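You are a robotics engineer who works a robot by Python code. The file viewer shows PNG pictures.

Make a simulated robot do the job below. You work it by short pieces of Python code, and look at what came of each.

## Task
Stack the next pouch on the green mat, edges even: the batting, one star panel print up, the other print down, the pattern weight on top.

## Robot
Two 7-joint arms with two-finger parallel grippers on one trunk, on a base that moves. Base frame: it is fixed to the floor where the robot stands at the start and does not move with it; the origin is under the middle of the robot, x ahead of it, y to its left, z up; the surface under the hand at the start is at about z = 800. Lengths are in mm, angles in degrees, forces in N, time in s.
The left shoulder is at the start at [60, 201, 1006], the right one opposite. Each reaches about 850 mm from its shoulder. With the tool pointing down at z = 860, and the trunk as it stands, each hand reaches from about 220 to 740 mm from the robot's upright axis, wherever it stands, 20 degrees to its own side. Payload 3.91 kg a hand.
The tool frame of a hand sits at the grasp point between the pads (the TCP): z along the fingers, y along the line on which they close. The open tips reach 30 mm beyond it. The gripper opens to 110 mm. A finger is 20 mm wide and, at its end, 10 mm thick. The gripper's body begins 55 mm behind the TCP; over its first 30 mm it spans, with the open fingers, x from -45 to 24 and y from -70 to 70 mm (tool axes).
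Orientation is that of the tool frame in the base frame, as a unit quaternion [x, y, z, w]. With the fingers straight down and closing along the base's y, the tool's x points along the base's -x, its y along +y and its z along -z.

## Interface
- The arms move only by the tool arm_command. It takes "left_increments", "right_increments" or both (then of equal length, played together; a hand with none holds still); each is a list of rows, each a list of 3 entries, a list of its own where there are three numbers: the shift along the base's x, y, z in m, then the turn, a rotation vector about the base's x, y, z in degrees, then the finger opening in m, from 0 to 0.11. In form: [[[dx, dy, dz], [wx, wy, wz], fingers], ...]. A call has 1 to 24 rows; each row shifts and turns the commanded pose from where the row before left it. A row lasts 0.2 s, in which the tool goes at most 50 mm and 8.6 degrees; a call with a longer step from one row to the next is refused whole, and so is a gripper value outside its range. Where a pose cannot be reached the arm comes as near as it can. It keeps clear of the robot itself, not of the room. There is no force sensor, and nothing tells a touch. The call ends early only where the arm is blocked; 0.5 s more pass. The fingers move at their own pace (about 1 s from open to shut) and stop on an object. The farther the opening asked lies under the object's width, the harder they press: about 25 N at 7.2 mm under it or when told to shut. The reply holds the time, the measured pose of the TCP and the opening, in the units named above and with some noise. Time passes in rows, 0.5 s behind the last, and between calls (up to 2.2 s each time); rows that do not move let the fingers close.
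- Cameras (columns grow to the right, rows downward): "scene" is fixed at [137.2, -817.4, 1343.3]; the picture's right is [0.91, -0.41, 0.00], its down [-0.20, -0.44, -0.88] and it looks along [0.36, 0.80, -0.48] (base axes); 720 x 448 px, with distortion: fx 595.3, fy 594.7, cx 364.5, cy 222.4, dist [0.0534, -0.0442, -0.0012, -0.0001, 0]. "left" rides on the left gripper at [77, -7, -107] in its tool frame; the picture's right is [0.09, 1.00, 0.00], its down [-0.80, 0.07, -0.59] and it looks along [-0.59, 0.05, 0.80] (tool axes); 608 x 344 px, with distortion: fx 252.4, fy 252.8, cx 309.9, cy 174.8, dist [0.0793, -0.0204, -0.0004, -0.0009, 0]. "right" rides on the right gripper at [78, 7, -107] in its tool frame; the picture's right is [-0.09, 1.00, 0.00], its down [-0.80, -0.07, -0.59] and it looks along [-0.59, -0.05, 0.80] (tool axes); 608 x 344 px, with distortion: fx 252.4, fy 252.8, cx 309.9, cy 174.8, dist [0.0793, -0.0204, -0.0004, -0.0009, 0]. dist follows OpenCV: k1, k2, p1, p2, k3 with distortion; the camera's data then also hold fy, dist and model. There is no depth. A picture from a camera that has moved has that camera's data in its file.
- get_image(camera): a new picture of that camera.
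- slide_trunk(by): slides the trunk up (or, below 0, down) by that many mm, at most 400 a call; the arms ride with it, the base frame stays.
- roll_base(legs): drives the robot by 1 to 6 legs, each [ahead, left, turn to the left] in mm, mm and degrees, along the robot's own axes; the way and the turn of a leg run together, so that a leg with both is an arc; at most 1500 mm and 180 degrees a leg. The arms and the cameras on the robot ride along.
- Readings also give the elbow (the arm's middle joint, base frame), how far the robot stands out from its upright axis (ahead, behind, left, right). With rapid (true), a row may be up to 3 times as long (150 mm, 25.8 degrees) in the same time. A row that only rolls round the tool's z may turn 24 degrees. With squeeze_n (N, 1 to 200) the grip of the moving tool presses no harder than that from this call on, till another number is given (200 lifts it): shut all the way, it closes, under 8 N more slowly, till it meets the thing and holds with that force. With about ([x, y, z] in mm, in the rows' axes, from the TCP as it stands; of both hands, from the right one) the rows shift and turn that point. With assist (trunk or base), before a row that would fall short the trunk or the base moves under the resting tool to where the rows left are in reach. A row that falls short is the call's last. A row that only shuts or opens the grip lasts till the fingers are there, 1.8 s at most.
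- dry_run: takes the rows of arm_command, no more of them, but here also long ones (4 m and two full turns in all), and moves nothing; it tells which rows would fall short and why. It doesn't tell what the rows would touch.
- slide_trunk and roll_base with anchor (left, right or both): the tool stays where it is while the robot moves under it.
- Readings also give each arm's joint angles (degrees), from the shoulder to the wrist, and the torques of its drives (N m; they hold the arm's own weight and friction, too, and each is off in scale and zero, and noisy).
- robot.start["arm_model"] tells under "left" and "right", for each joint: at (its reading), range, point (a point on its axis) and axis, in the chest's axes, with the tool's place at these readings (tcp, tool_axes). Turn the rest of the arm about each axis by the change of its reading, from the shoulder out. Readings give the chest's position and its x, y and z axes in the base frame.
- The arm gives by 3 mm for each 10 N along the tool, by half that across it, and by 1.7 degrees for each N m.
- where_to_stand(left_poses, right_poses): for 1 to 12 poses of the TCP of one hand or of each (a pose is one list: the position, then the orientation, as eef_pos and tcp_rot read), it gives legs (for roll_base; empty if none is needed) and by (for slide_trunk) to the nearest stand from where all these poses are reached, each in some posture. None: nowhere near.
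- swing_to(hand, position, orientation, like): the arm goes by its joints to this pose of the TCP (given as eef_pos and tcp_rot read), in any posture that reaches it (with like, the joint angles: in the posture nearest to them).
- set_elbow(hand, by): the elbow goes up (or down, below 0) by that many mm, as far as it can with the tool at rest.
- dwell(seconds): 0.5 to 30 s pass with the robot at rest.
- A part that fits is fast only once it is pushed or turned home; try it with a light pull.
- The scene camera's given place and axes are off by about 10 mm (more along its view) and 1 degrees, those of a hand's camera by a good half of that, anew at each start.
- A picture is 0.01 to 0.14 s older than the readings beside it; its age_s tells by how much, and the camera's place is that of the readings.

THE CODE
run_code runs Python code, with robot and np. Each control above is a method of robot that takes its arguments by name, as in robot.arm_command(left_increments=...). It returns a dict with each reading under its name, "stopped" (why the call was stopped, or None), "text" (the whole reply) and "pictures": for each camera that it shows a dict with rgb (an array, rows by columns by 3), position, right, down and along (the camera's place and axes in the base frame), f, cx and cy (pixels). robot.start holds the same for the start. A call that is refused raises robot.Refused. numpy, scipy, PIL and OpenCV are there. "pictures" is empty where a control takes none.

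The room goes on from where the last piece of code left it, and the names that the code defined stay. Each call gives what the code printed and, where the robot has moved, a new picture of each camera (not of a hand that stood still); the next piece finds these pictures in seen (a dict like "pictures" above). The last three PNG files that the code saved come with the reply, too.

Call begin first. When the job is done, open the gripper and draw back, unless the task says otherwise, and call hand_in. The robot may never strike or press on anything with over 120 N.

Request:
begin()

```text
The code runs in /workdir/runs/start0.
time: 0.0
left_eef_pos: [373.5, 54.8, 1124.0]
left_tcp_rot: [0.0, 1.0, 0.0, 0.0]
left_grip_width: 110.0
left_joint angles: [-36.8, 16.3, 2.3, 86.7, -16.1, 90.0, 40.9]
left_joint torques: [-2.99, -8.11, 1.6, -5.96, -0.05, 0.01, 0.01]
left_elbow: [135.7, 258.5, 1328.6]
right_eef_pos: [377.1, -238.6, 1135.3]
right_tcp_rot: [0.001, 1.0, 0.0, 0.0]
right_grip_width: 110.0
right_joint angles: [2.5, 2.4, 17.6, 89.5, -20.1, 93.4, 15.0]
right_joint torques: [-2.49, -6.83, 2.04, -6.5, -0.04, 0.06, -0.06]
right_elbow: [72.6, -316.5, 1325.6]
trunk travel left (down, up): [-450.0, 140.0]
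robot x, y, heading: [0.4, 1.5, 0.1]
stands out: [426.0, 287.0, 334.0, 388.0]
chest position: [1.0, 0.1, 1006.8]
chest axes: [[1.0, 0.0, -0.0013], [0.0, 1.0, 0.0004], [0.0013, -0.0004, 1.0]]
at 0 s; pictures: scene, right, left
```

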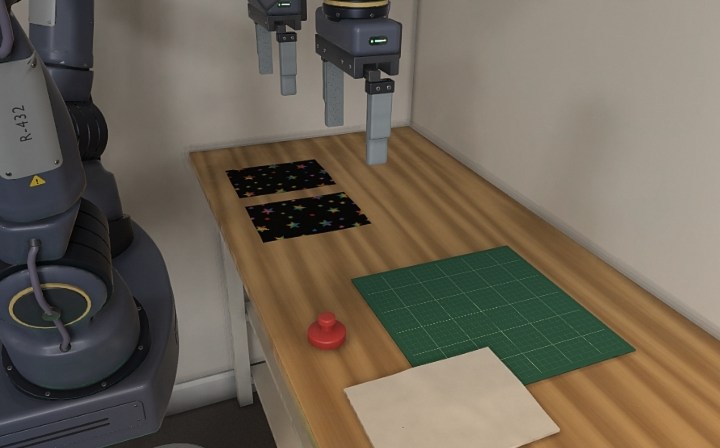

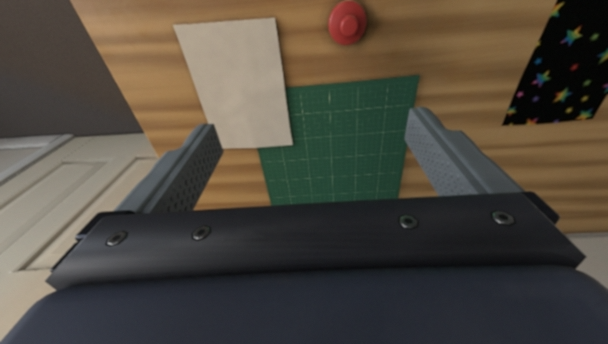

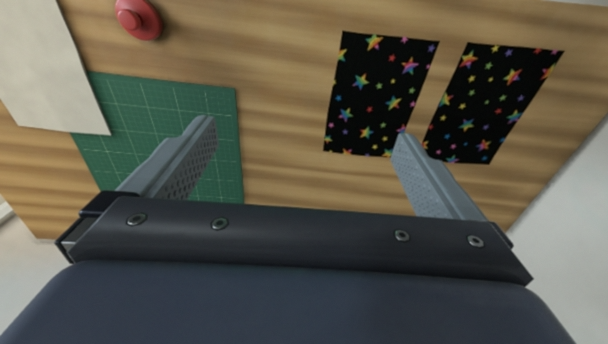

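```python
import cv2, json
from PIL import Image
s=robot.start
print(s.keys())
for k,v in s.items():
    if k not in('pictures','text'): print(k,v)
for c,p in s['pictures'].items():
    print(c,{k:v for k,v in p.items() if k!='rgb'})
    Image.fromarray(p['rgb']).resize((p['rgb'].shape[1]*2,p['rgb'].shape[0]*2),Image.LANCZOS).save(f'{c}.png')
```

```text
dict_keys(['stopped', 'text', 'time', 'left_eef_pos', 'left_tcp_rot', 'left_grip_width', 'left_joint angles', 'left_joint torques', 'left_elbow', 'right_eef_pos', 'right_tcp_rot', 'right_grip_width', 'right_joint angles', 'right_joint torques', 'right_elbow', 'trunk travel left (down, up)', 'robot x, y, heading', 'stands out', 'chest position', 'chest axes', 'pictures', 'arm_model'])
stopped None
time 0.0
left_eef_pos [373.5, 54.8, 1124.0]
left_tcp_rot [0.0, 1.0, 0.0, 0.0]
left_grip_width 110.0
left_joint angles [-36.8, 16.3, 2.3, 86.7, -16.1, 90.0, 40.9]
left_joint torques [-2.99, -8.11, 1.6, -5.96, -0.05, 0.01, 0.01]
left_elbow [135.7, 258.5, 1328.6]
right_eef_pos [377.1, -238.6, 1135.3]
right_tcp_rot [0.001, 1.0, 0.0, 0.0]
right_grip_width 110.0
right_joint angles [2.5, 2.4, 17.6, 89.5, -20.1, 93.4, 15.0]
right_joint torques [-2.49, -6.83, 2.04, -6.5, -0.04, 0.06, -0.06]
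right_elbow [72.6, -316.5, 1325.6]
trunk travel left (down, up) [-450.0, 140.0]
robot x, y, heading [0.4, 1.5, 0.1]
stands out [426.0, 287.0, 334.0, 388.0]
chest position [1.0, 0.1, 1006.8]
chest axes [[1.0, 0.0, -0.0013], [0.0, 1.0, 0.0004], [0.0013, -0.0004, 1.0]]
arm_model {'left': {'at': [-36.77, 16.27, 2.3, 86.69, -16.1, 89.99, 40.88], 'range': [[-129.0, 129.0], [-84.0, 118.0], [-147.0, 147.0], [2.0, 152.0], [-164.0, 164.0], [-115.0, 115.0], [-172.0, 172.0]], 'point': [[58.9, 146.6, -150.9], [58.7, 201.8, 0.2], [81.4, 219.3, 97.5], [134.2, 259.9, 324.5], [209.7, 194.6, 324.7], [370.1, 55.7, 325.0], [370.2, 55.7, 255.0]], 'axis': [[-0.0012, 0.3433, 0.9392], [0.5989, 0.7524, -0.2742], [-0.2232, -0.172, -0.9595], [0.6293, 0.7263, -0.2766], [-0.7561, 0.6545, -0.0015], [0.6545, 0.7561, 0.0008], [-0.0017, 0.0005, 1.0]], 'slides': [False, False, False, False, False, False, False], 'tcp': [370.4, 55.6, 120.0], 'tool_axes': [[-1.0, 0.0, -0.0017], [0.0, 1.0, -0.0005], [0.0017, -0.0005, -1.0]]}, 'right': {'at': [2.46, 2.41, 17.63, 89.52, -20.12, 93.36, 15.01], 'range': [[-129.0, 129.0], [-84.0, 118.0], [-147.0, 147.0], [2.0, 152.0], [-164.0, 164.0], [-115.0, 115.0], [-172.0, 172.0]], 'point': [[58.9, -145.9, -150.8], [58.7, -201.0, 0.4], [62.9, -235.9, 95.5], [72.5, -317.2, 317.5], [168.8, -291.6, 323.6], [373.5, -237.1, 336.5], [373.6, -237.1, 266.5]], 'axis': [[0.0012, 0.3425, -0.9395], [0.0424, 0.9386, 0.3423], [0.0408, -0.3439, 0.9381], [-0.262, 0.9024, 0.3422], [0.9645, 0.2569, 0.0611], [-0.2573, 0.9663, -0.0012], [0.0027, -0.0005, -1.0]], 'slides': [False, False, False, False, False, False, False], 'tcp': [374.0, -237.2, 131.5], 'tool_axes': [[-1.0, 0.0017, -0.0027], [0.0017, 1.0, -0.0005], [0.0027, -0.0005, -1.0]]}}
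scene {'position': array([ 137.2, -817.4, 1343.3]), 'right': array([ 0.9111, -0.4121,  0.    ]), 'down': array([-0.197 , -0.4356, -0.8783]), 'along': array([ 0.362 ,  0.8003, -0.4781]), 'f': 595.3, 'cx': 364.5, 'cy': 222.4, 'fy': 594.7, 'dist': array([ 0.0534, -0.0442, -0.0012, -0.0001,  0.    ]), 'model': 'radial', 'age_s': 0.124}
right {'position': array([ 299.4, -230. , 1242.3]), 'right': array([ 0.0902,  0.996 , -0.0015]), 'down': array([ 0.8011, -0.0716,  0.5942]), 'along': array([ 0.5917, -0.0548, -0.8043]), 'f': 252.4, 'cx': 309.9, 'cy': 174.8, 'fy': 252.8, 'dist': array([ 0.0793, -0.0204, -0.0004, -0.0009,  0.    ]), 'model': 'radial', 'age_s': 0.112}
left {'position': array([ 297.2,   48.6, 1233.4]), 'right': array([-0.0874,  0.9962, -0.    ]), 'down': array([0.8016, 0.0703, 0.5938]), 'along': array([ 0.5916,  0.0519, -0.8047]), 'f': 252.4, 'cx': 309.9, 'cy': 174.8, 'fy': 252.8, 'dist': array([ 0.0793, -0.0204, -0.0004, -0.0009,  0.    ]), 'model': 'radial', 'age_s': 0.109}
at 0 s; pictures: scene.png, right.png, left.png
```

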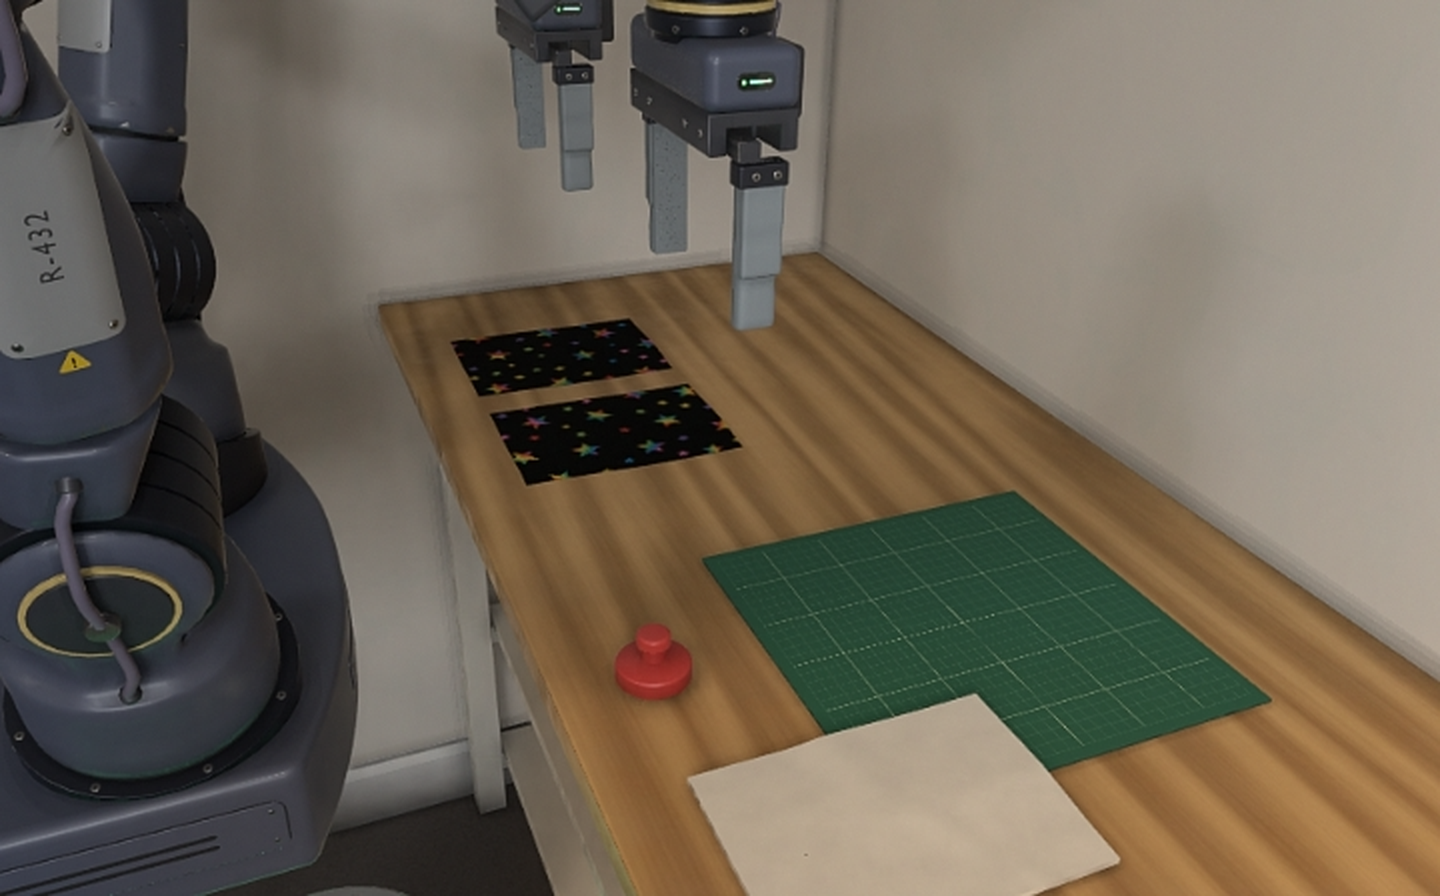

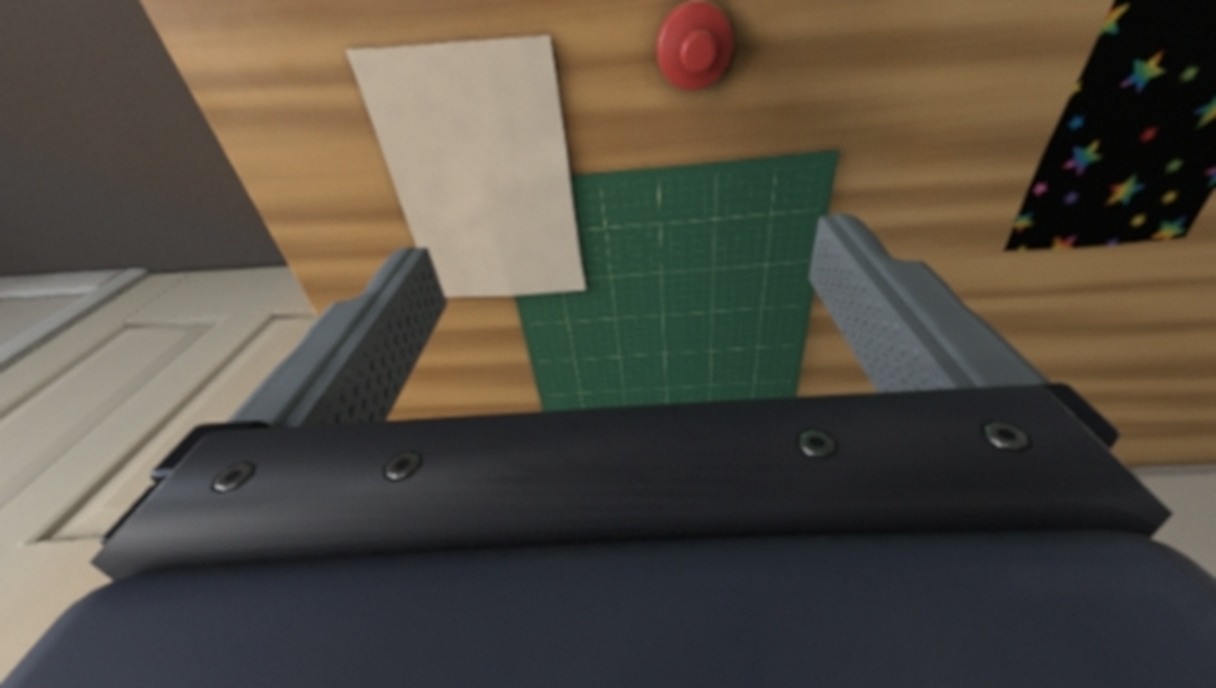

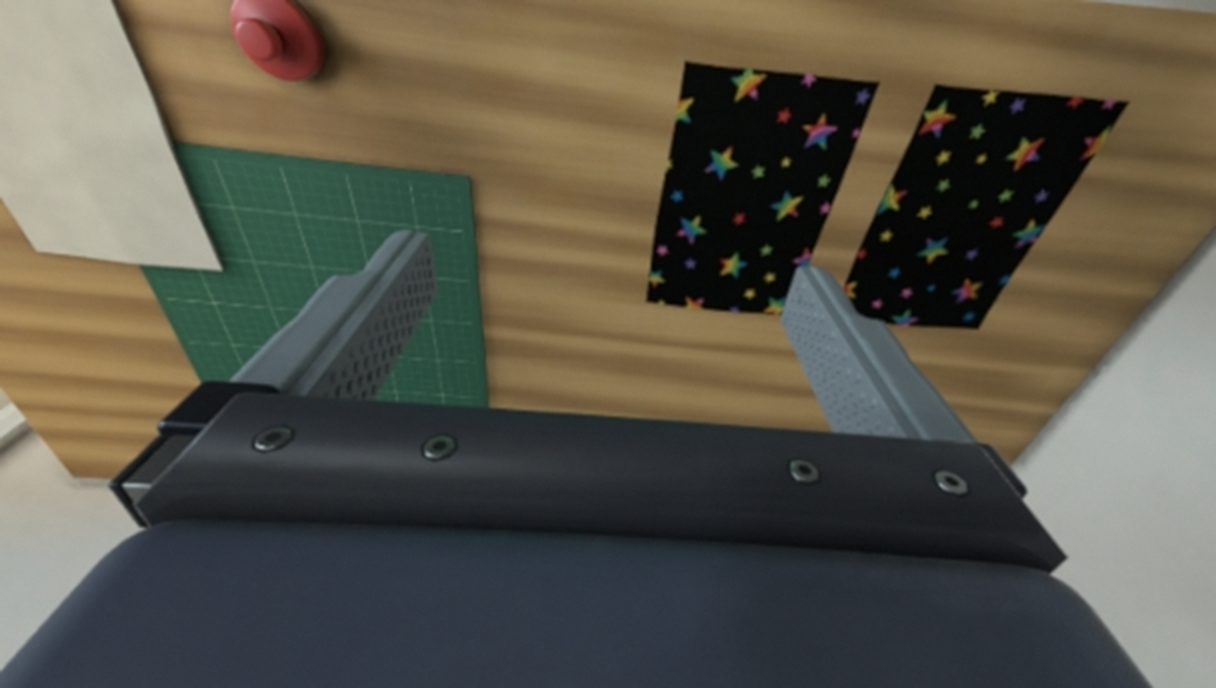

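```python
from scipy.spatial.transform import Rotation as R
def KD(p):
    K=np.array([[p['f'],0,p['cx']],[0,p.get('fy',p['f']),p['cy']],[0,0,1.]])
    return K,np.array(p.get('dist',np.zeros(5)),float)
def Rc(p):
    M=np.array([p['right'],p['down'],p['along']],float)
    u,_,vt=np.linalg.svd(M); return u@vt
def ray(p,uv):
    K,D=KD(p)
    n=cv2.undistortPoints(np.array(uv,float).reshape(-1,1,2),K,D).reshape(-1,2)
    d=np.c_[n,np.ones(len(n))]@Rc(p)
    return d
def bp(p,uv,z=800.):
    d=ray(p,uv); o=np.array(p['position'],float)
    t=(z-o[2])/d[:,2]
    return o+d*t[:,None]
def proj(p,X):
    K,D=KD(p); X=np.array(X,float).reshape(-1,3)
    c=(X-np.array(p['position'],float))@Rc(p).T
    x=c[:,0]/c[:,2]; y=c[:,1]/c[:,2]; r2=x*x+y*y
    k1,k2,p1,p2,k3=D
    f=1+k1*r2+k2*r2*r2
    xd=x*f+2*p1*x*y+p2*(r2+2*x*x); yd=y*f+p1*(r2+2*y*y)+2*p2*x*y
    uv=np.c_[K[0,0]*xd+K[0,2],K[1,1]*yd+K[1,2]]
    uv[(c[:,2]<=0)|(r2>2.6)]=-1000
    return uv
def ortho(p,x0=200,x1=850,y0=-650,y1=700,z=800.,sc=1.0,grid=50):
    # image: up=+x, left=+y
    xs=x1-np.arange(int((x1-x0)*sc))/sc; ys=y1-np.arange(int((y1-y0)*sc))/sc
    X,Y=np.meshgrid(xs,ys,indexing='ij')
    uv=proj(p,np.c_[X.ravel(),Y.ravel(),np.full(X.size,z)]).astype(np.float32)
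    im=cv2.remap(p['rgb'],uv[:,0].reshape(X.shape),uv[:,1].reshape(X.shape),cv2.INTER_CUBIC)
    im=np.ascontiguousarray(im)
    if grid:
        for x in range(int(np.ceil(x0/grid)*grid),int(x1)+1,grid):
            r=int(round((x1-x)*sc)); cv2.line(im,(0,r),(8,r),(255,255,0),1); cv2.putText(im,str(x),(10,r+4),0,0.35,(255,255,0),1)
            for y in range(int(np.ceil(y0/grid)*grid),int(y1)+1,grid):
                c=int(round((y1-y)*sc)); cv2.circle(im,(c,r),1,(0,255,255),-1)
        for y in range(int(np.ceil(y0/grid)*grid),int(y1)+1,grid):
            c=int(round((y1-y)*sc)); cv2.putText(im,str(y),(c-12,12),0,0.35,(255,255,0),1)
    return im
def save(im,n,k=1):
    if k!=1: im=cv2.resize(im,None,fx=k,fy=k,interpolation=cv2.INTER_CUBIC)
    Image.fromarray(im).save(n+'.png')
P0=s['pictures']
for c in P0: save(ortho(P0[c]),'o_'+c)
```

```text
at 0 s; pictures: o_scene.png, o_right.png, o_left.png
```

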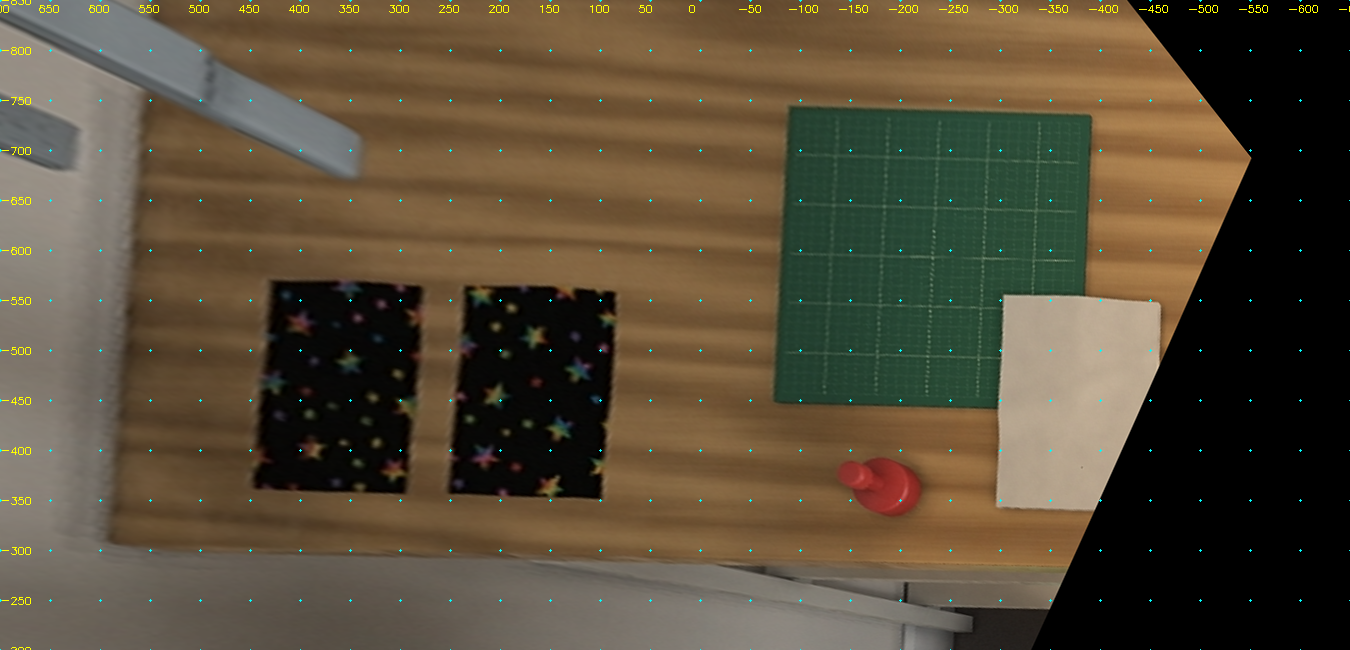

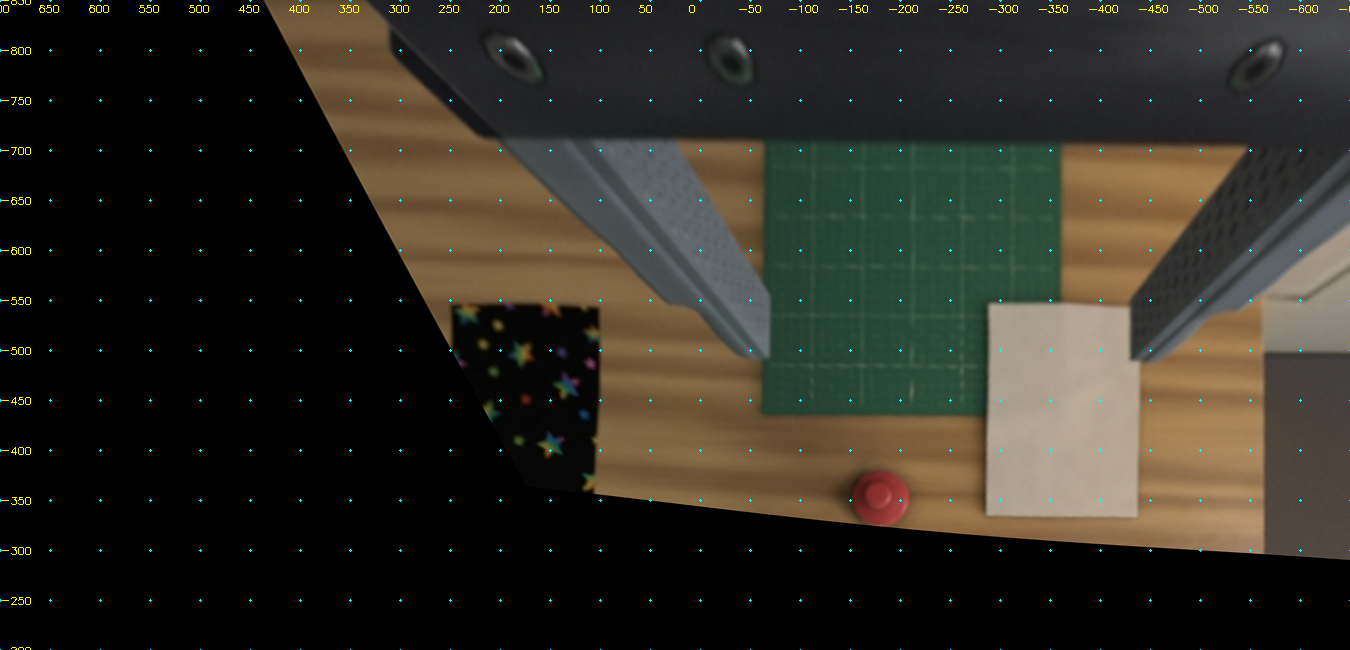

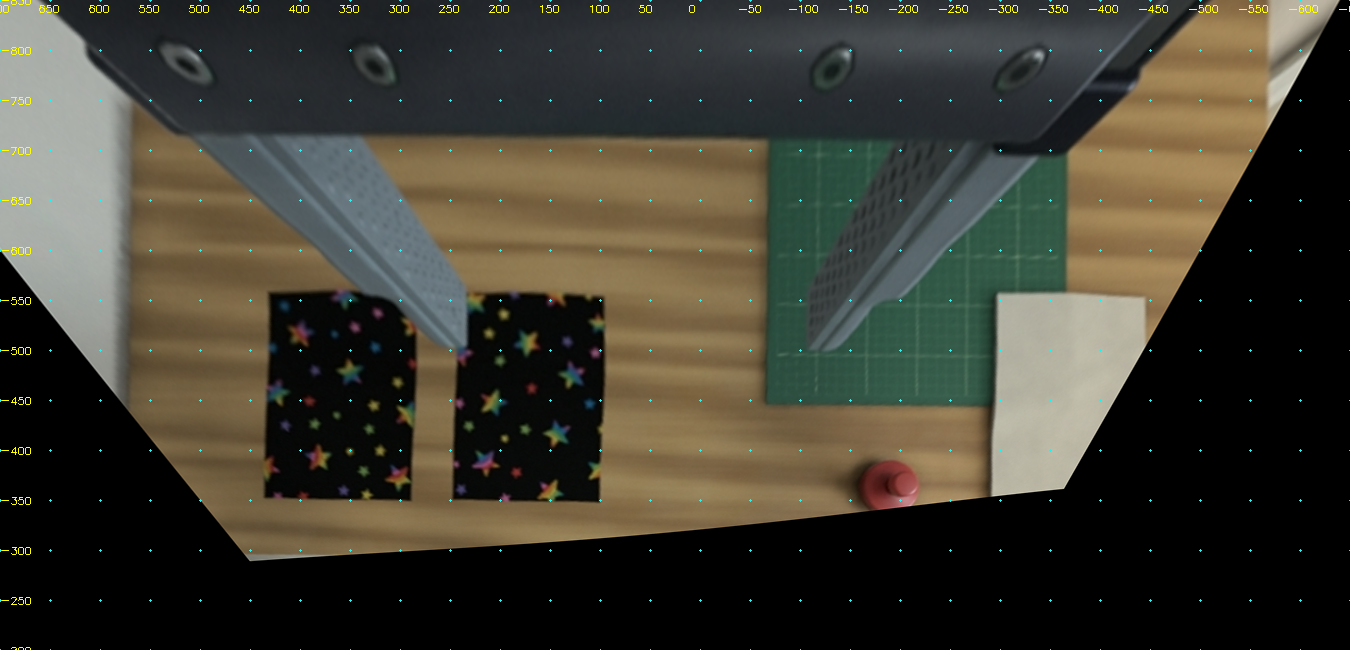

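```python
last=dict(s)
CMD={h:[np.array(s[h+'_eef_pos'],float),R.from_quat(s[h+'_tcp_rot']),110.] for h in('left','right')}
DOWN=R.from_quat([0,1,0,0])
def pose(h,r=None):
    r=r or last
    return np.array(r[h+'_eef_pos'],float),R.from_quat(r[h+'_tcp_rot'])
def upd(r):
    global last
    last=r
    if r.get('stopped'): print('STOPPED',r['stopped'])
    return r
def sync(h=None):
    for k in ([h] if h else ['left','right']):
        p,q=pose(k); CMD[k][0]=p; CMD[k][1]=q
def rows_to(st,pos=None,rot=None,g=None,step=35.,astep=7.,n=None):
    p0,r0,g0=st
    pos=p0 if pos is None else np.array(pos,float); rot=r0 if rot is None else rot; g=g0 if g is None else g
    d=pos-p0; w=(rot*r0.inv()).as_rotvec(degrees=True)
    if n is None: n=max(1,int(np.ceil(np.linalg.norm(d)/step)),int(np.ceil(np.linalg.norm(w)/astep)))
    return [[list(map(float,d/n/1000)),list(map(float,w/n)),float(g)/1000] for i in range(n)],[pos,rot,g]
def play(rows,**kw):
    # rows: dict hand->rows
    n=max(len(v) for v in rows.values())
    for h in rows:
        rows[h]=rows[h]+[[[0,0,0],[0,0,0],rows[h][-1][2]]]*(n-len(rows[h]))
    for i in range(0,n,24):
        a={h+'_increments':rows[h][i:i+24] for h in rows}
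        r=upd(robot.arm_command(**a,**kw))
        if r.get('stopped'):
            print(r['text'][:600]); 
            for h in rows: sync(h); CMD[h][2]=rows[h][min(i+23,n-1)][2]*1000
            raise RuntimeError('stopped')
        for h in rows:
            for row in rows[h][i:i+24]:
                CMD[h][0]=CMD[h][0]+np.array(row[0])*1000
                CMD[h][1]=R.from_rotvec(row[1],degrees=True)*CMD[h][1]
                CMD[h][2]=row[2]*1000
    return r
def mv(h,pos=None,rot=None,g=None,step=35.,astep=7.,n=None,**kw):
    rows,_=rows_to(CMD[h],pos,rot,g,step,astep,n)
    return play({h:rows},**kw)
def rep(h):
    p,q=pose(h)
    print(h,'pos',p.round(1),'err',(p-CMD[h][0]).round(1),'rerr',(q*CMD[h][1].inv()).as_rotvec(degrees=True).round(1),'g',last[h+'_grip_width'],'J',last[h+'_joint angles'])
def Rz(a): return R.from_euler('z',a,degrees=True)
def Ry(a): return R.from_euler('y',a,degrees=True)
def Rx(a): return R.from_euler('x',a,degrees=True)
def snap(c):
    r=robot.get_image(camera=c)
    p=dict(r['pictures'][c])
    if c!='scene' and (c+'_eef_pos') in r: p['tp'],p['tr']=pose(c,r)
    return p
a,_=rows_to(CMD['right'],[470,-215,1060],Ry(20)*DOWN,n=8)
b,_=rows_to(CMD['left'],[420,260,1040],Ry(20)*DOWN,n=8)
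r=play({'right':a,'left':b})
print(r['text']); rep('left');rep('right')
r2=robot.get_image(camera='right'); print(r2.keys())
```

```text
time: 2.9
left_eef_pos: [419.0, 261.0, 1041.0]
left_tcp_rot: [0.001, 0.985, -0.001, -0.175]
left_grip_width: 110.0
left_joint angles: [-9.9, 22.0, -9.5, 82.9, -15.1, 96.3, 5.1]
left_joint torques: [-4.18, -11.73, 1.69, -5.36, -0.01, 0.45, 0.03]
left_elbow: [184.5, 286.1, 1308.6]
right_eef_pos: [468.9, -215.2, 1062.0]
right_tcp_rot: [0.0, 0.985, -0.001, -0.174]
right_grip_width: 110.0
right_joint angles: [0.3, 31.7, 15.2, 68.3, -21.9, 105.4, 16.9]
right_joint torques: [-5.37, -13.71, 2.57, -5.68, 0.05, 0.48, -0.12]
right_elbow: [238.9, -298.4, 1277.8]
left joints allow a turn about the tool's z of: [190.0, -230.0]
right joints allow a turn about the tool's z of: [170.0, -200.0]
trunk travel left (down, up): [-450.0, 140.0]
robot x, y, heading: [0.4, 1.5, 0.1]
stands out: [595.0, 287.0, 349.0, 374.0]
chest position: [1.9, 0.1, 1006.4]
chest axes: [[1.0, 0.0, -0.002], [0.0, 1.0, 0.0], [0.002, 0.0, 1.0]]
left pos [ 419.  261. 1041.] err [-1.  1.  1.] rerr [-0.1  0.1 -0.1] g 110.0 J [-9.9, 22.0, -9.5, 82.9, -15.1, 96.3, 5.1]
right pos [ 468.9 -215.2 1062. ] err [-1.1 -0.2  2. ] rerr [-0.1  0.   0. ] g 110.0 J [0.3, 31.7, 15.2, 68.3, -21.9, 105.4, 16.9]
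dict_keys(['stopped', 'text', 'taken', 'pictures'])
at 3 s; pictures: scene, right, left
```

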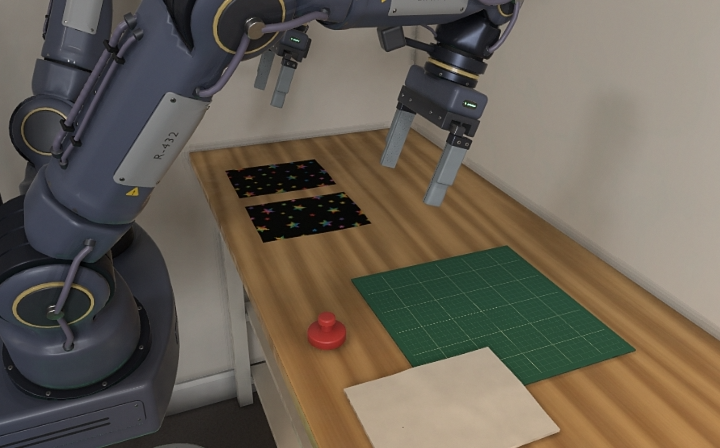

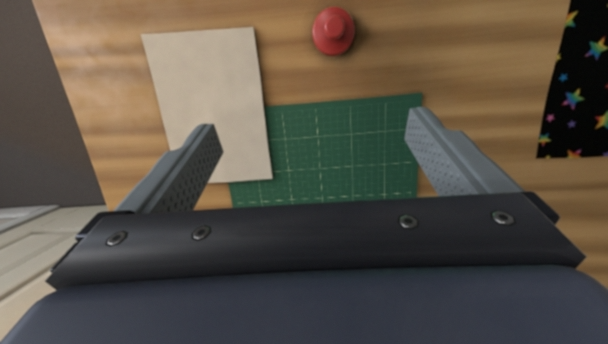

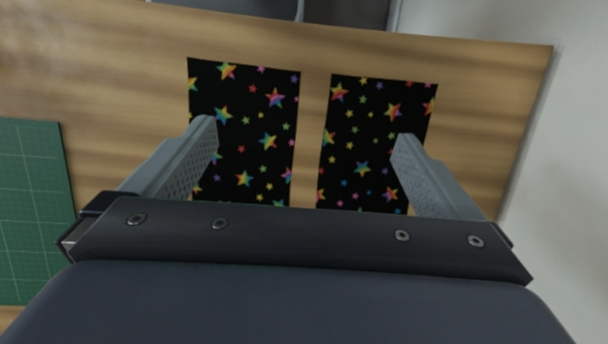

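```python
VIEWS={'left':[],'right':[]}
def grab(h):
    p=dict(robot.get_image(camera=h)['pictures'][h]); return p
def both(L,Rr,**kw):
    a,_=rows_to(CMD['left'],*L,**kw); b,_=rows_to(CMD['right'],*Rr,**kw)
    n=max(len(a),len(b))
    a,_=rows_to(CMD['left'],*L,n=n); b,_=rows_to(CMD['right'],*Rr,n=n)
    return play({'left':a,'right':b})
def keep():
    upd(robot.dwell(seconds=0.5))
    for h in VIEWS:
        p=grab(h); p['tp'],p['tr']=pose(h); VIEWS[h].append(p)
keep()
seq=[(([470,260,980],Ry(20)*DOWN),([560,-240,980],Ry(20)*DOWN)),
     (([480,290,980],Rz(45)*Ry(15)*DOWN),([560,-220,980],Rz(45)*Ry(15)*DOWN)),
     (([480,220,980],Rz(-45)*Ry(15)*DOWN),([540,-300,980],Rz(-45)*Ry(15)*DOWN)),
     (([420,200,930],Ry(0)*DOWN),([520,-260,930],Ry(0)*DOWN)),
     (([520,220,1060],Ry(25)*DOWN),([580,-220,1060],Ry(25)*DOWN)),
     ]
for L,Rr in seq:
    both(L,Rr); keep(); rep('left'); rep('right')
for h in VIEWS:
    ims=[p['rgb'] for p in VIEWS[h]]
    save(np.vstack([np.hstack(ims[i:i+2]) for i in range(0,6,2)]),'v_'+h)
```

```text
left pos [468.9 257.8 982. ] err [-1.1 -2.2  2. ] rerr [-0.1  0.1 -0.1] g 110.0 J [-6.7, 32.9, -9.8, 77.2, -14.3, 90.3, 3.5]
right pos [ 558.8 -237.7  980.5] err [-1.2  2.3  0.5] rerr [-0.1 -0.1 -0.1] g 110.0 J [2.6, 50.1, 12.0, 48.9, -26.2, 104.0, 9.4]
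left pos [478.4 291.1 980.8] err [-1.6  1.1  0.8] rerr [0.1 0.  0.2] g 110.0 J [-4.4, 28.8, -17.7, 79.1, -2.8, 81.5, 35.7]
right pos [ 559.  -218.3  982.4] err [-1.   1.7  2.4] rerr [0.1 0.1 0.2] g 110.0 J [0.9, 45.9, 18.5, 60.4, -39.5, 95.2, -25.3]
left pos [477.7 220.2 980.8] err [-2.3  0.2  0.8] rerr [-0.1  0.1  0.1] g 110.0 J [-10.8, 31.5, -1.7, 83.3, -27.0, 83.2, -26.3]
right pos [ 539.  -300.1  981.4] err [-1.  -0.1  1.4] rerr [-0.3  0.3 -0. ] g 110.0 J [11.2, 38.9, 7.4, 61.0, -15.0, 90.3, 43.0]
left pos [417.8 200.4 931.1] err [-2.2  0.4  1.1] rerr [ 0.1 -0.  -0.1] g 110.0 J [-14.5, 20.1, -8.4, 108.6, -20.8, 55.6, 18.9]
right pos [ 518.7 -260.2  931.2] err [-1.3 -0.2  1.2] rerr [-0.1 -0.1  0. ] g 110.0 J [9.7, 32.5, 12.7, 85.3, -29.7, 66.2, 14.1]
left pos [ 517.8  218.4 1061.3] err [-2.2 -1.6  1.3] rerr [-0.   0.2 -0.1] g 110.0 J [-10.1, 44.0, -7.6, 47.9, -12.5, 115.0, 5.2]
right pos [ 568.8 -227.6 1038. ] err [-11.2  -7.6 -22. ] rerr [-0.  -4.5 -0.1] g 110.0 J [-3.7, 52.5, 4.9, 34.8, -22.0, 115.1, 5.7]
at 16 s; pictures: scene, right, left, v_left.png, v_right.png
```

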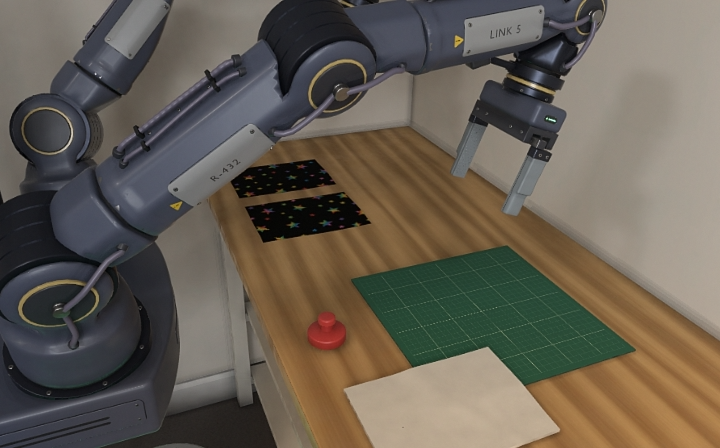

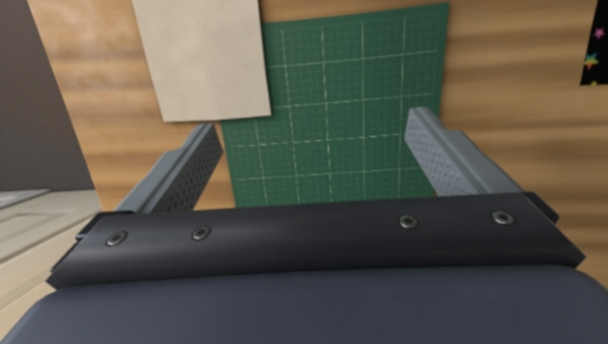

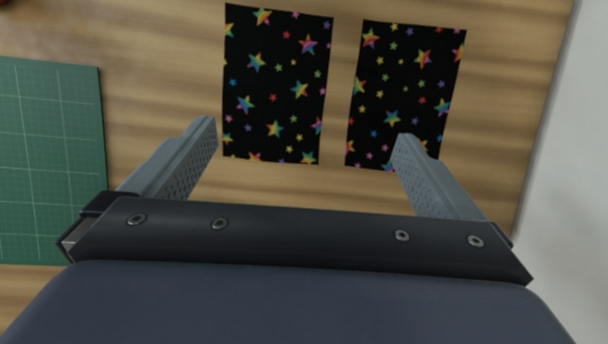

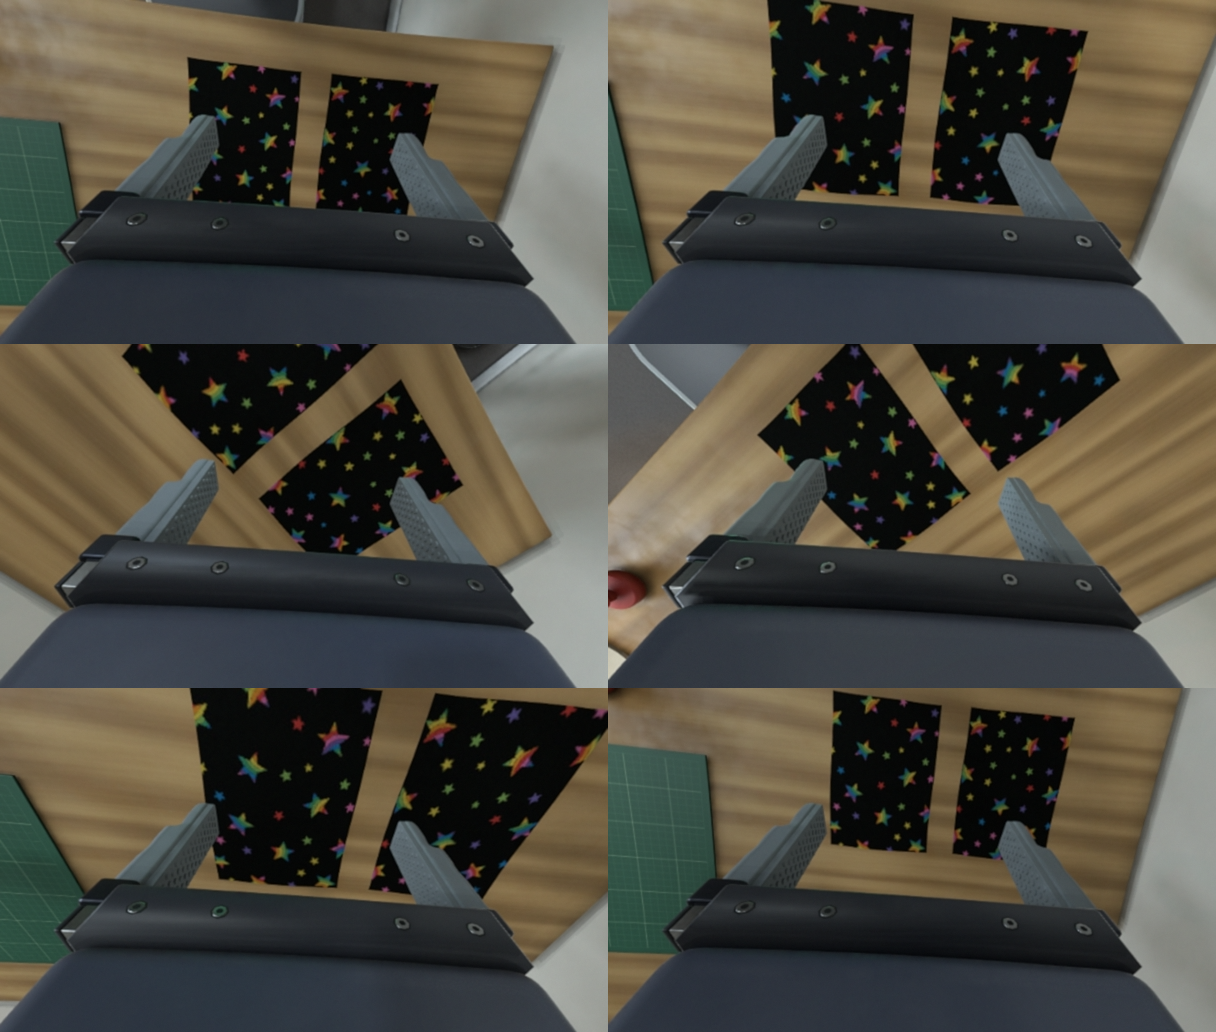

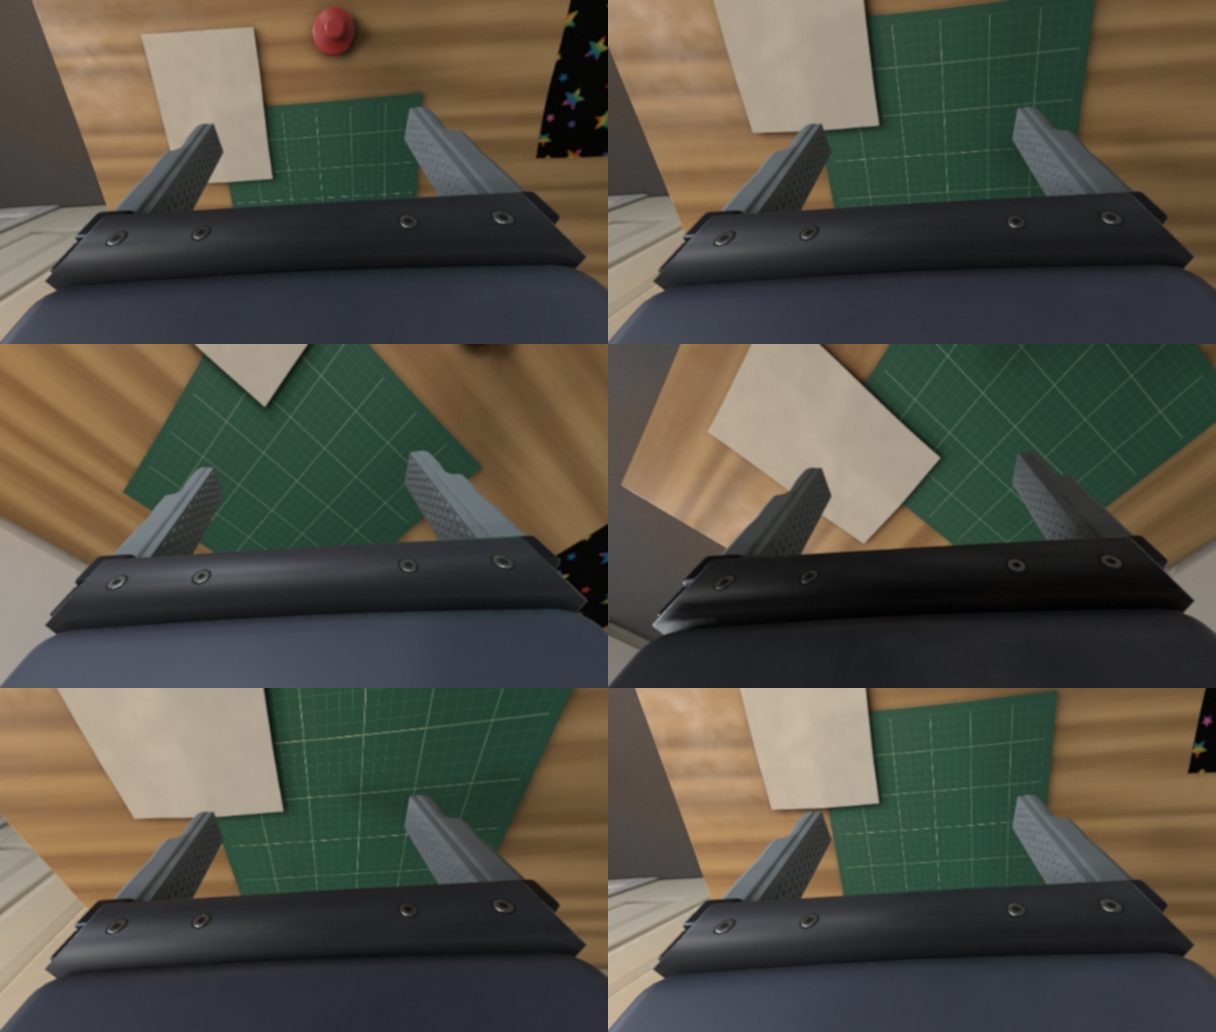

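```python
from scipy.optimize import least_squares
for h in VIEWS:
    p=dict(P0[h]); p['tp'],p['tr']=pose(h,s); VIEWS[h].append(p)
def gmask(h):
    m=np.zeros((344,608),np.uint8)
    if h=='left':
        poly=[(0,0),(608,0),(608,230),(520,215),(490,205),(450,152),(425,148),(412,126),(392,128),(384,160),(408,210),(196,195),(224,146),(220,108),(198,108),(172,132),(160,132),(110,184),(90,186),(50,240),(0,240)]
    else:
        poly=[(0,0),(608,0),(608,200),(545,186),(510,186),(468,125),(450,124),(430,102),(405,102),(399,140),(428,190),(202,204),(229,150),(220,118),(196,118),(174,145),(160,145),(115,206),(90,208),(40,270),(0,270)]
    cv2.fillPoly(m,[np.array(poly,np.int32)],255); m[:3]=0;m[:,:3]=0;m[:,-3:]=0
    return m
def adj(p,x):
    # x: 3 shift (camera axes, mm), 3 rot (deg, camera axes)
    q=dict(p); M=Rc(p)
    q['position']=np.array(p['position'],float)+np.array(x[:3])@M
    M2=R.from_rotvec(x[3:6],degrees=True).as_matrix()@M
    q['right'],q['down'],q['along']=M2
    return q
CAL={'left':np.zeros(6),'right':np.zeros(6),'scene':np.zeros(6)}
ZT=800.
def patch(p,X,half=14,sc=1.5,mask=None):
    n=int(half*sc)
    a=np.arange(-n,n+1)/sc
    dx,dy=np.meshgrid(a,a,indexing='ij')
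    uv=proj(p,np.c_[X[0]+dx.ravel(),X[1]+dy.ravel(),np.full(dx.size,X[2])]).astype(np.float32)
    u=uv[:,0].reshape(dx.shape); v=uv[:,1].reshape(dx.shape)
    g=cv2.cvtColor(p['rgb'],cv2.COLOR_RGB2GRAY).astype(np.float32)
    im=cv2.remap(g,u,v,cv2.INTER_CUBIC)
    ok=True
    if mask is not None: ok=cv2.remap(mask,u,v,cv2.INTER_NEAREST).min()>0
    return im,ok
def subpeak(c):
    i,j=np.unravel_index(c.argmax(),c.shape)
    if i in(0,c.shape[0]-1) or j in(0,c.shape[1]-1): return None
    di=(c[i-1,j]-c[i+1,j])/(2*(c[i-1,j]-2*c[i,j]+c[i+1,j])); dj=(c[i,j-1]-c[i,j+1])/(2*(c[i,j-1]-2*c[i,j]+c[i,j+1]))
    return i+di-(c.shape[0]-1)/2,j+dj-(c.shape[1]-1)/2,c[i,j]
def star_feats(p):
    o=ortho(p,330,580,80,450,z=ZT,sc=1,grid=0); g=cv2.GaussianBlur(o.max(2),(0,0),1.5)
    n,lab,st,ce=cv2.connectedComponentsWithStats((g>50).astype(np.uint8))
    return [np.array([580-c[1],450-c[0],ZT]) for c,a in zip(ce[1:],st[1:]) if 15<a[4]<500]
F=[(f,0) for f in star_feats(VIEWS['left'][5])]
print(len(F))
# mat grid
allv=[(h,p) for h in VIEWS for p in VIEWS[h]]+[('scene',P0['scene'])]
MK={'left':gmask('left'),'right':gmask('right'),'scene':np.full((448,720),255,np.uint8)}
n=51; T=np.zeros((43,43),np.float32); T[21,:]=1;T[:,21]=1; T=cv2.GaussianBlur(T,(0,0),1.2)
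G=[(np.array([590+50*i,-213+50*j,ZT+2]),(i,j)) for i in range(-2,3) for j in range(-2,3) if not(i<0 and j==-2)]
def observe(search=14):
    obs=[]
    ref=adj(VIEWS['left'][5],CAL['left'])
    for k,(f,_) in enumerate(F):
        t,ok=patch(ref,f,12,mask=MK['left'])
        if not ok: continue
        for vi,(h,p) in enumerate(allv):
            q=adj(p,CAL[h])
            im,_=patch(q,f,12+search)
            c=cv2.matchTemplate(im,t,cv2.TM_CCOEFF_NORMED); pk=subpeak(c)
            if pk is None or pk[2]<0.85: continue
            X=f+np.array([pk[0],pk[1],0])/1.5
            if not patch(q,X,12,mask=MK[h])[1]: continue
            obs.append((vi,('s',k),proj(q,X)[0]))
    for f,ij in G:
        for vi,(h,p) in enumerate(allv):
            q=adj(p,CAL[h])
            im,_=patch(q,f,14+search)
            c=cv2.matchTemplate(im,T,cv2.TM_CCOEFF_NORMED); pk=subpeak(c)
            if pk is None or pk[2]<0.55: continue
            X=f+np.array([pk[0],pk[1],0])/1.5
            if not patch(q,X,14,mask=MK[h])[1]: continue
            obs.append((vi,('g',ij),proj(q,X)[0]))
    return obs
obs=observe(22)
from collections import Counter
print(sorted(Counter((o[0],o[1][0]) for o in obs).items()))
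def solve(obs):
    keys=sorted({o[1][1] for o in obs if o[1][0]=='s'}); ki={k:i for i,k in enumerate(keys)}
    nv=len(allv)
    x0=np.r_[CAL['left'],CAL['right'],CAL['scene'],ZT,2,590,-213,0,50,np.zeros(nv*6),np.array([F[k][0][:2] for k in keys]).ravel()]
    def res(x):
        out=[]; cal={'left':x[:6],'right':x[6:12],'scene':x[12:18]}
        zt,zm,mx,my,ma,ms=x[18:24]; pv=x[24:24+nv*6].reshape(-1,6); S=x[24+nv*6:].reshape(-1,2)
        c,sn=np.cos(np.radians(ma)),np.sin(np.radians(ma))
        for vi,(h,p) in enumerate(allv):
            o=[a for a in obs if a[0]==vi]
            if not o: continue
            X=[[*S[ki[a[1][1]]],zt+1] if a[1][0]=='s' else [mx+ms*(c*a[1][1][0]-sn*a[1][1][1]),my+ms*(sn*a[1][1][0]+c*a[1][1][1]),zt+zm] for a in o]
            out.append((proj(adj(p,cal[h]+pv[vi]),X)-np.array([a[2] for a in o])).ravel()/0.3)
        n=sum(len(a) for a in out); res.n=n
        out+= [x[:3]/4,x[3:6]/.6,x[6:9]/4,x[9:12]/.6,x[12:15]/10,x[15:18]/1,[(zm-2)/1,(ms-50)/0.3],(pv[:,:3]/0.5).ravel(),(pv[:,3:]/0.1).ravel()]
        return np.concatenate(out)
    so=least_squares(res,x0,loss='soft_l1',f_scale=2,max_nfev=25)
    r=res(so.x)[:res.n]*.3
    sd=np.sqrt(np.diag(np.linalg.inv(so.jac.T@so.jac)))
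    print('rms',r.std(),np.median(abs(r)))
    for a in(slice(0,6),slice(6,12),slice(12,18),slice(18,24)): print(so.x[a].round(2),sd[a].round(2))
    return so.x
x=solve(obs)
```

```text
34
[((0, 'g'), 3), ((0, 's'), 23), ((1, 's'), 26), ((2, 's'), 16), ((3, 's'), 17), ((4, 'g'), 2), ((4, 's'), 25), ((5, 'g'), 7), ((5, 's'), 31), ((6, 'g'), 6), ((6, 's'), 30), ((7, 'g'), 8), ((7, 's'), 3), ((8, 'g'), 11), ((9, 'g'), 14), ((10, 'g'), 14), ((11, 'g'), 15), ((12, 'g'), 17), ((13, 'g'), 18), ((13, 's'), 9), ((14, 'g'), 19), ((14, 's'), 31)]
rms 2.7660058111474193 0.07669793413472092
[ 2.05  4.36 -2.21 -0.22 -0.16  0.25] [0.81 1.01 1.31 0.11 0.1  0.1 ]
[ 0.21  4.48  5.38  0.72 -0.04  0.43] [0.75 0.99 1.34 0.11 0.09 0.11]
[ -8.1  -51.87 -21.06   2.37  -0.06  -0.14] [3.01 4.03 2.18 0.22 0.18 0.24]
[ 7.9933e+02  3.2800e+00  5.9601e+02 -2.1285e+02  1.4000e-01  4.9690e+01] [1.34 0.42 0.63 0.62 0.11 0.1 ]
at 16 s; pictures: none, as the robot has not moved
```

```python
CAL['left']=x[:6].copy(); CAL['right']=x[6:12].copy()
G=[(np.array([596+50*i,-213+50*j,ZT+2]),(i,j)) for i in range(-2,3) for j in range(-2,3) if not(i<0 and j==-2)]
F=[(f,0) for f in star_feats(adj(VIEWS['left'][5],CAL['left']))]
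# scene: initial fit by hand-picked corners
sc0=P0['scene']
uv=np.array([[703,558],[1015,491],[1272,701],[527,485],[743,447],[689,384],[491,413],[451,341],[630,319]])/2-0.25
XX=np.array([[446,-63,802],[746,-63,802],[746,-363,802],[349,100,800],[554,97,800],[557,244,800],[352,247,800],[353,436,800],[559,430,800]],float)
so=least_squares(lambda c:np.r_[(proj(adj(sc0,c),XX)-uv).ravel(),c[:3]/10,c[3:]],np.zeros(6)); print(so.x.round(2),so.fun.round(1))
CAL['scene']=so.x
for it in range(2):
    obs=observe(8); x=solve(obs)
    CAL['left']=x[:6].copy(); CAL['right']=x[6:12].copy(); CAL['scene']=x[12:18].copy()
print(sorted(Counter((o[0],o[1][0]) for o in obs).items()))
```

```text
[-9.53 -4.73 20.55 -0.03  0.    1.85] [-1.   0.1 -1.  -0.3  0.5 -0.4  0.9  0.2 -0.2  0.4 -0.5 -0.   0.6  0.3
  0.5 -0.3  0.3 -0.1 -1.  -0.5  2.1 -0.   0.   1.8]
rms 0.07826980099044503 0.03318402205692905
[ 1.64  3.65 -3.14 -0.05 -0.27  0.37] [0.76 0.97 1.28 0.11 0.09 0.09]
[-0.31  4.64  3.68  0.85  0.01  0.31] [0.74 0.97 1.29 0.11 0.09 0.1 ]
[ 0.28 -3.26 17.88 -0.15  0.49  1.68] [1.77 1.78 1.86 0.12 0.14 0.12]
[ 7.9956e+02  3.3500e+00  5.9690e+02 -2.1359e+02 -6.0000e-02  5.0010e+01] [1.3  0.36 0.6  0.62 0.1  0.09]
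rms 0.07765524818071141 0.03244943187685578
[ 1.63  3.66 -3.16 -0.05 -0.27  0.37] [0.76 0.97 1.28 0.11 0.09 0.09]
[-0.31  4.64  3.68  0.85  0.01  0.31] [0.74 0.97 1.29 0.11 0.09 0.1 ]
[ 0.31 -3.28 17.96 -0.15  0.49  1.67] [1.77 1.78 1.86 0.12 0.14 0.12]
[ 7.9958e+02  3.3600e+00  5.9691e+02 -2.1357e+02 -6.0000e-02  5.0010e+01] [1.3  0.36 0.6  0.62 0.1  0.09]
[((0, 'g'), 3), ((0, 's'), 22), ((1, 's'), 26), ((2, 's'), 17), ((3, 's'), 17), ((4, 'g'), 1), ((4, 's'), 25), ((5, 'g'), 7), ((5, 's'), 31), ((6, 'g'), 5), ((6, 's'), 29), ((7, 'g'), 8), ((7, 's'), 3), ((8, 'g'), 11), ((9, 'g'), 12), ((10, 'g'), 12), ((11, 'g'), 14), ((12, 'g'), 16), ((13, 'g'), 18), ((13, 's'), 9), ((14, 'g'), 23), ((14, 's'), 31)]
at 16 s; pictures: none, as the robot has not moved
```

```python
def cam(c): 
    return adj(robot.get_image(camera=c)['pictures'][c],CAL[c])
save(ortho(adj(VIEWS['left'][0],CAL['left']),260,600,50,480,z=800.5,sc=2.5),'a')
save(ortho(adj(VIEWS['right'][0],CAL['right']),270,620,-500,-100,z=805,sc=2.5),'b')
p=adj(P0['scene'],CAL['scene'])
save(p['rgb'][290:448,280:600],'c',4)
print(last['text'])
```

```text
time: 15.8
left_eef_pos: [517.8, 218.4, 1061.3]
left_tcp_rot: [0.001, 0.976, 0.0, -0.218]
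left_grip_width: 110.0
left_joint angles: [-10.1, 44.0, -7.6, 47.9, -12.5, 115.0, 5.2]
left_joint torques: [-5.64, -16.62, 0.92, -5.51, -0.03, 0.47, 0.02]
left_elbow: [291.8, 245.1, 1251.9]
right_eef_pos: [568.8, -227.6, 1038.0]
right_tcp_rot: [0.001, 0.984, 0.0, -0.178]
right_grip_width: 110.0
right_joint angles: [-3.7, 52.5, 4.9, 34.8, -22.0, 115.1, 5.7]
right_joint torques: [-6.98, -17.22, 1.23, -5.93, 0.0, 0.5, -0.1]
right_elbow: [325.9, -253.0, 1205.1]
trunk travel left (down, up): [-450.0, 140.0]
robot x, y, heading: [0.4, 1.5, 0.1]
stands out: [692.0, 287.0, 306.0, 322.0]
chest position: [3.3, 0.2, 1006.9]
chest axes: [[1.0, 0.0, -0.0028], [0.0, 1.0, 0.0], [0.0028, 0.0, 1.0]]
at 16 s; pictures: a.png, b.png, c.png
```

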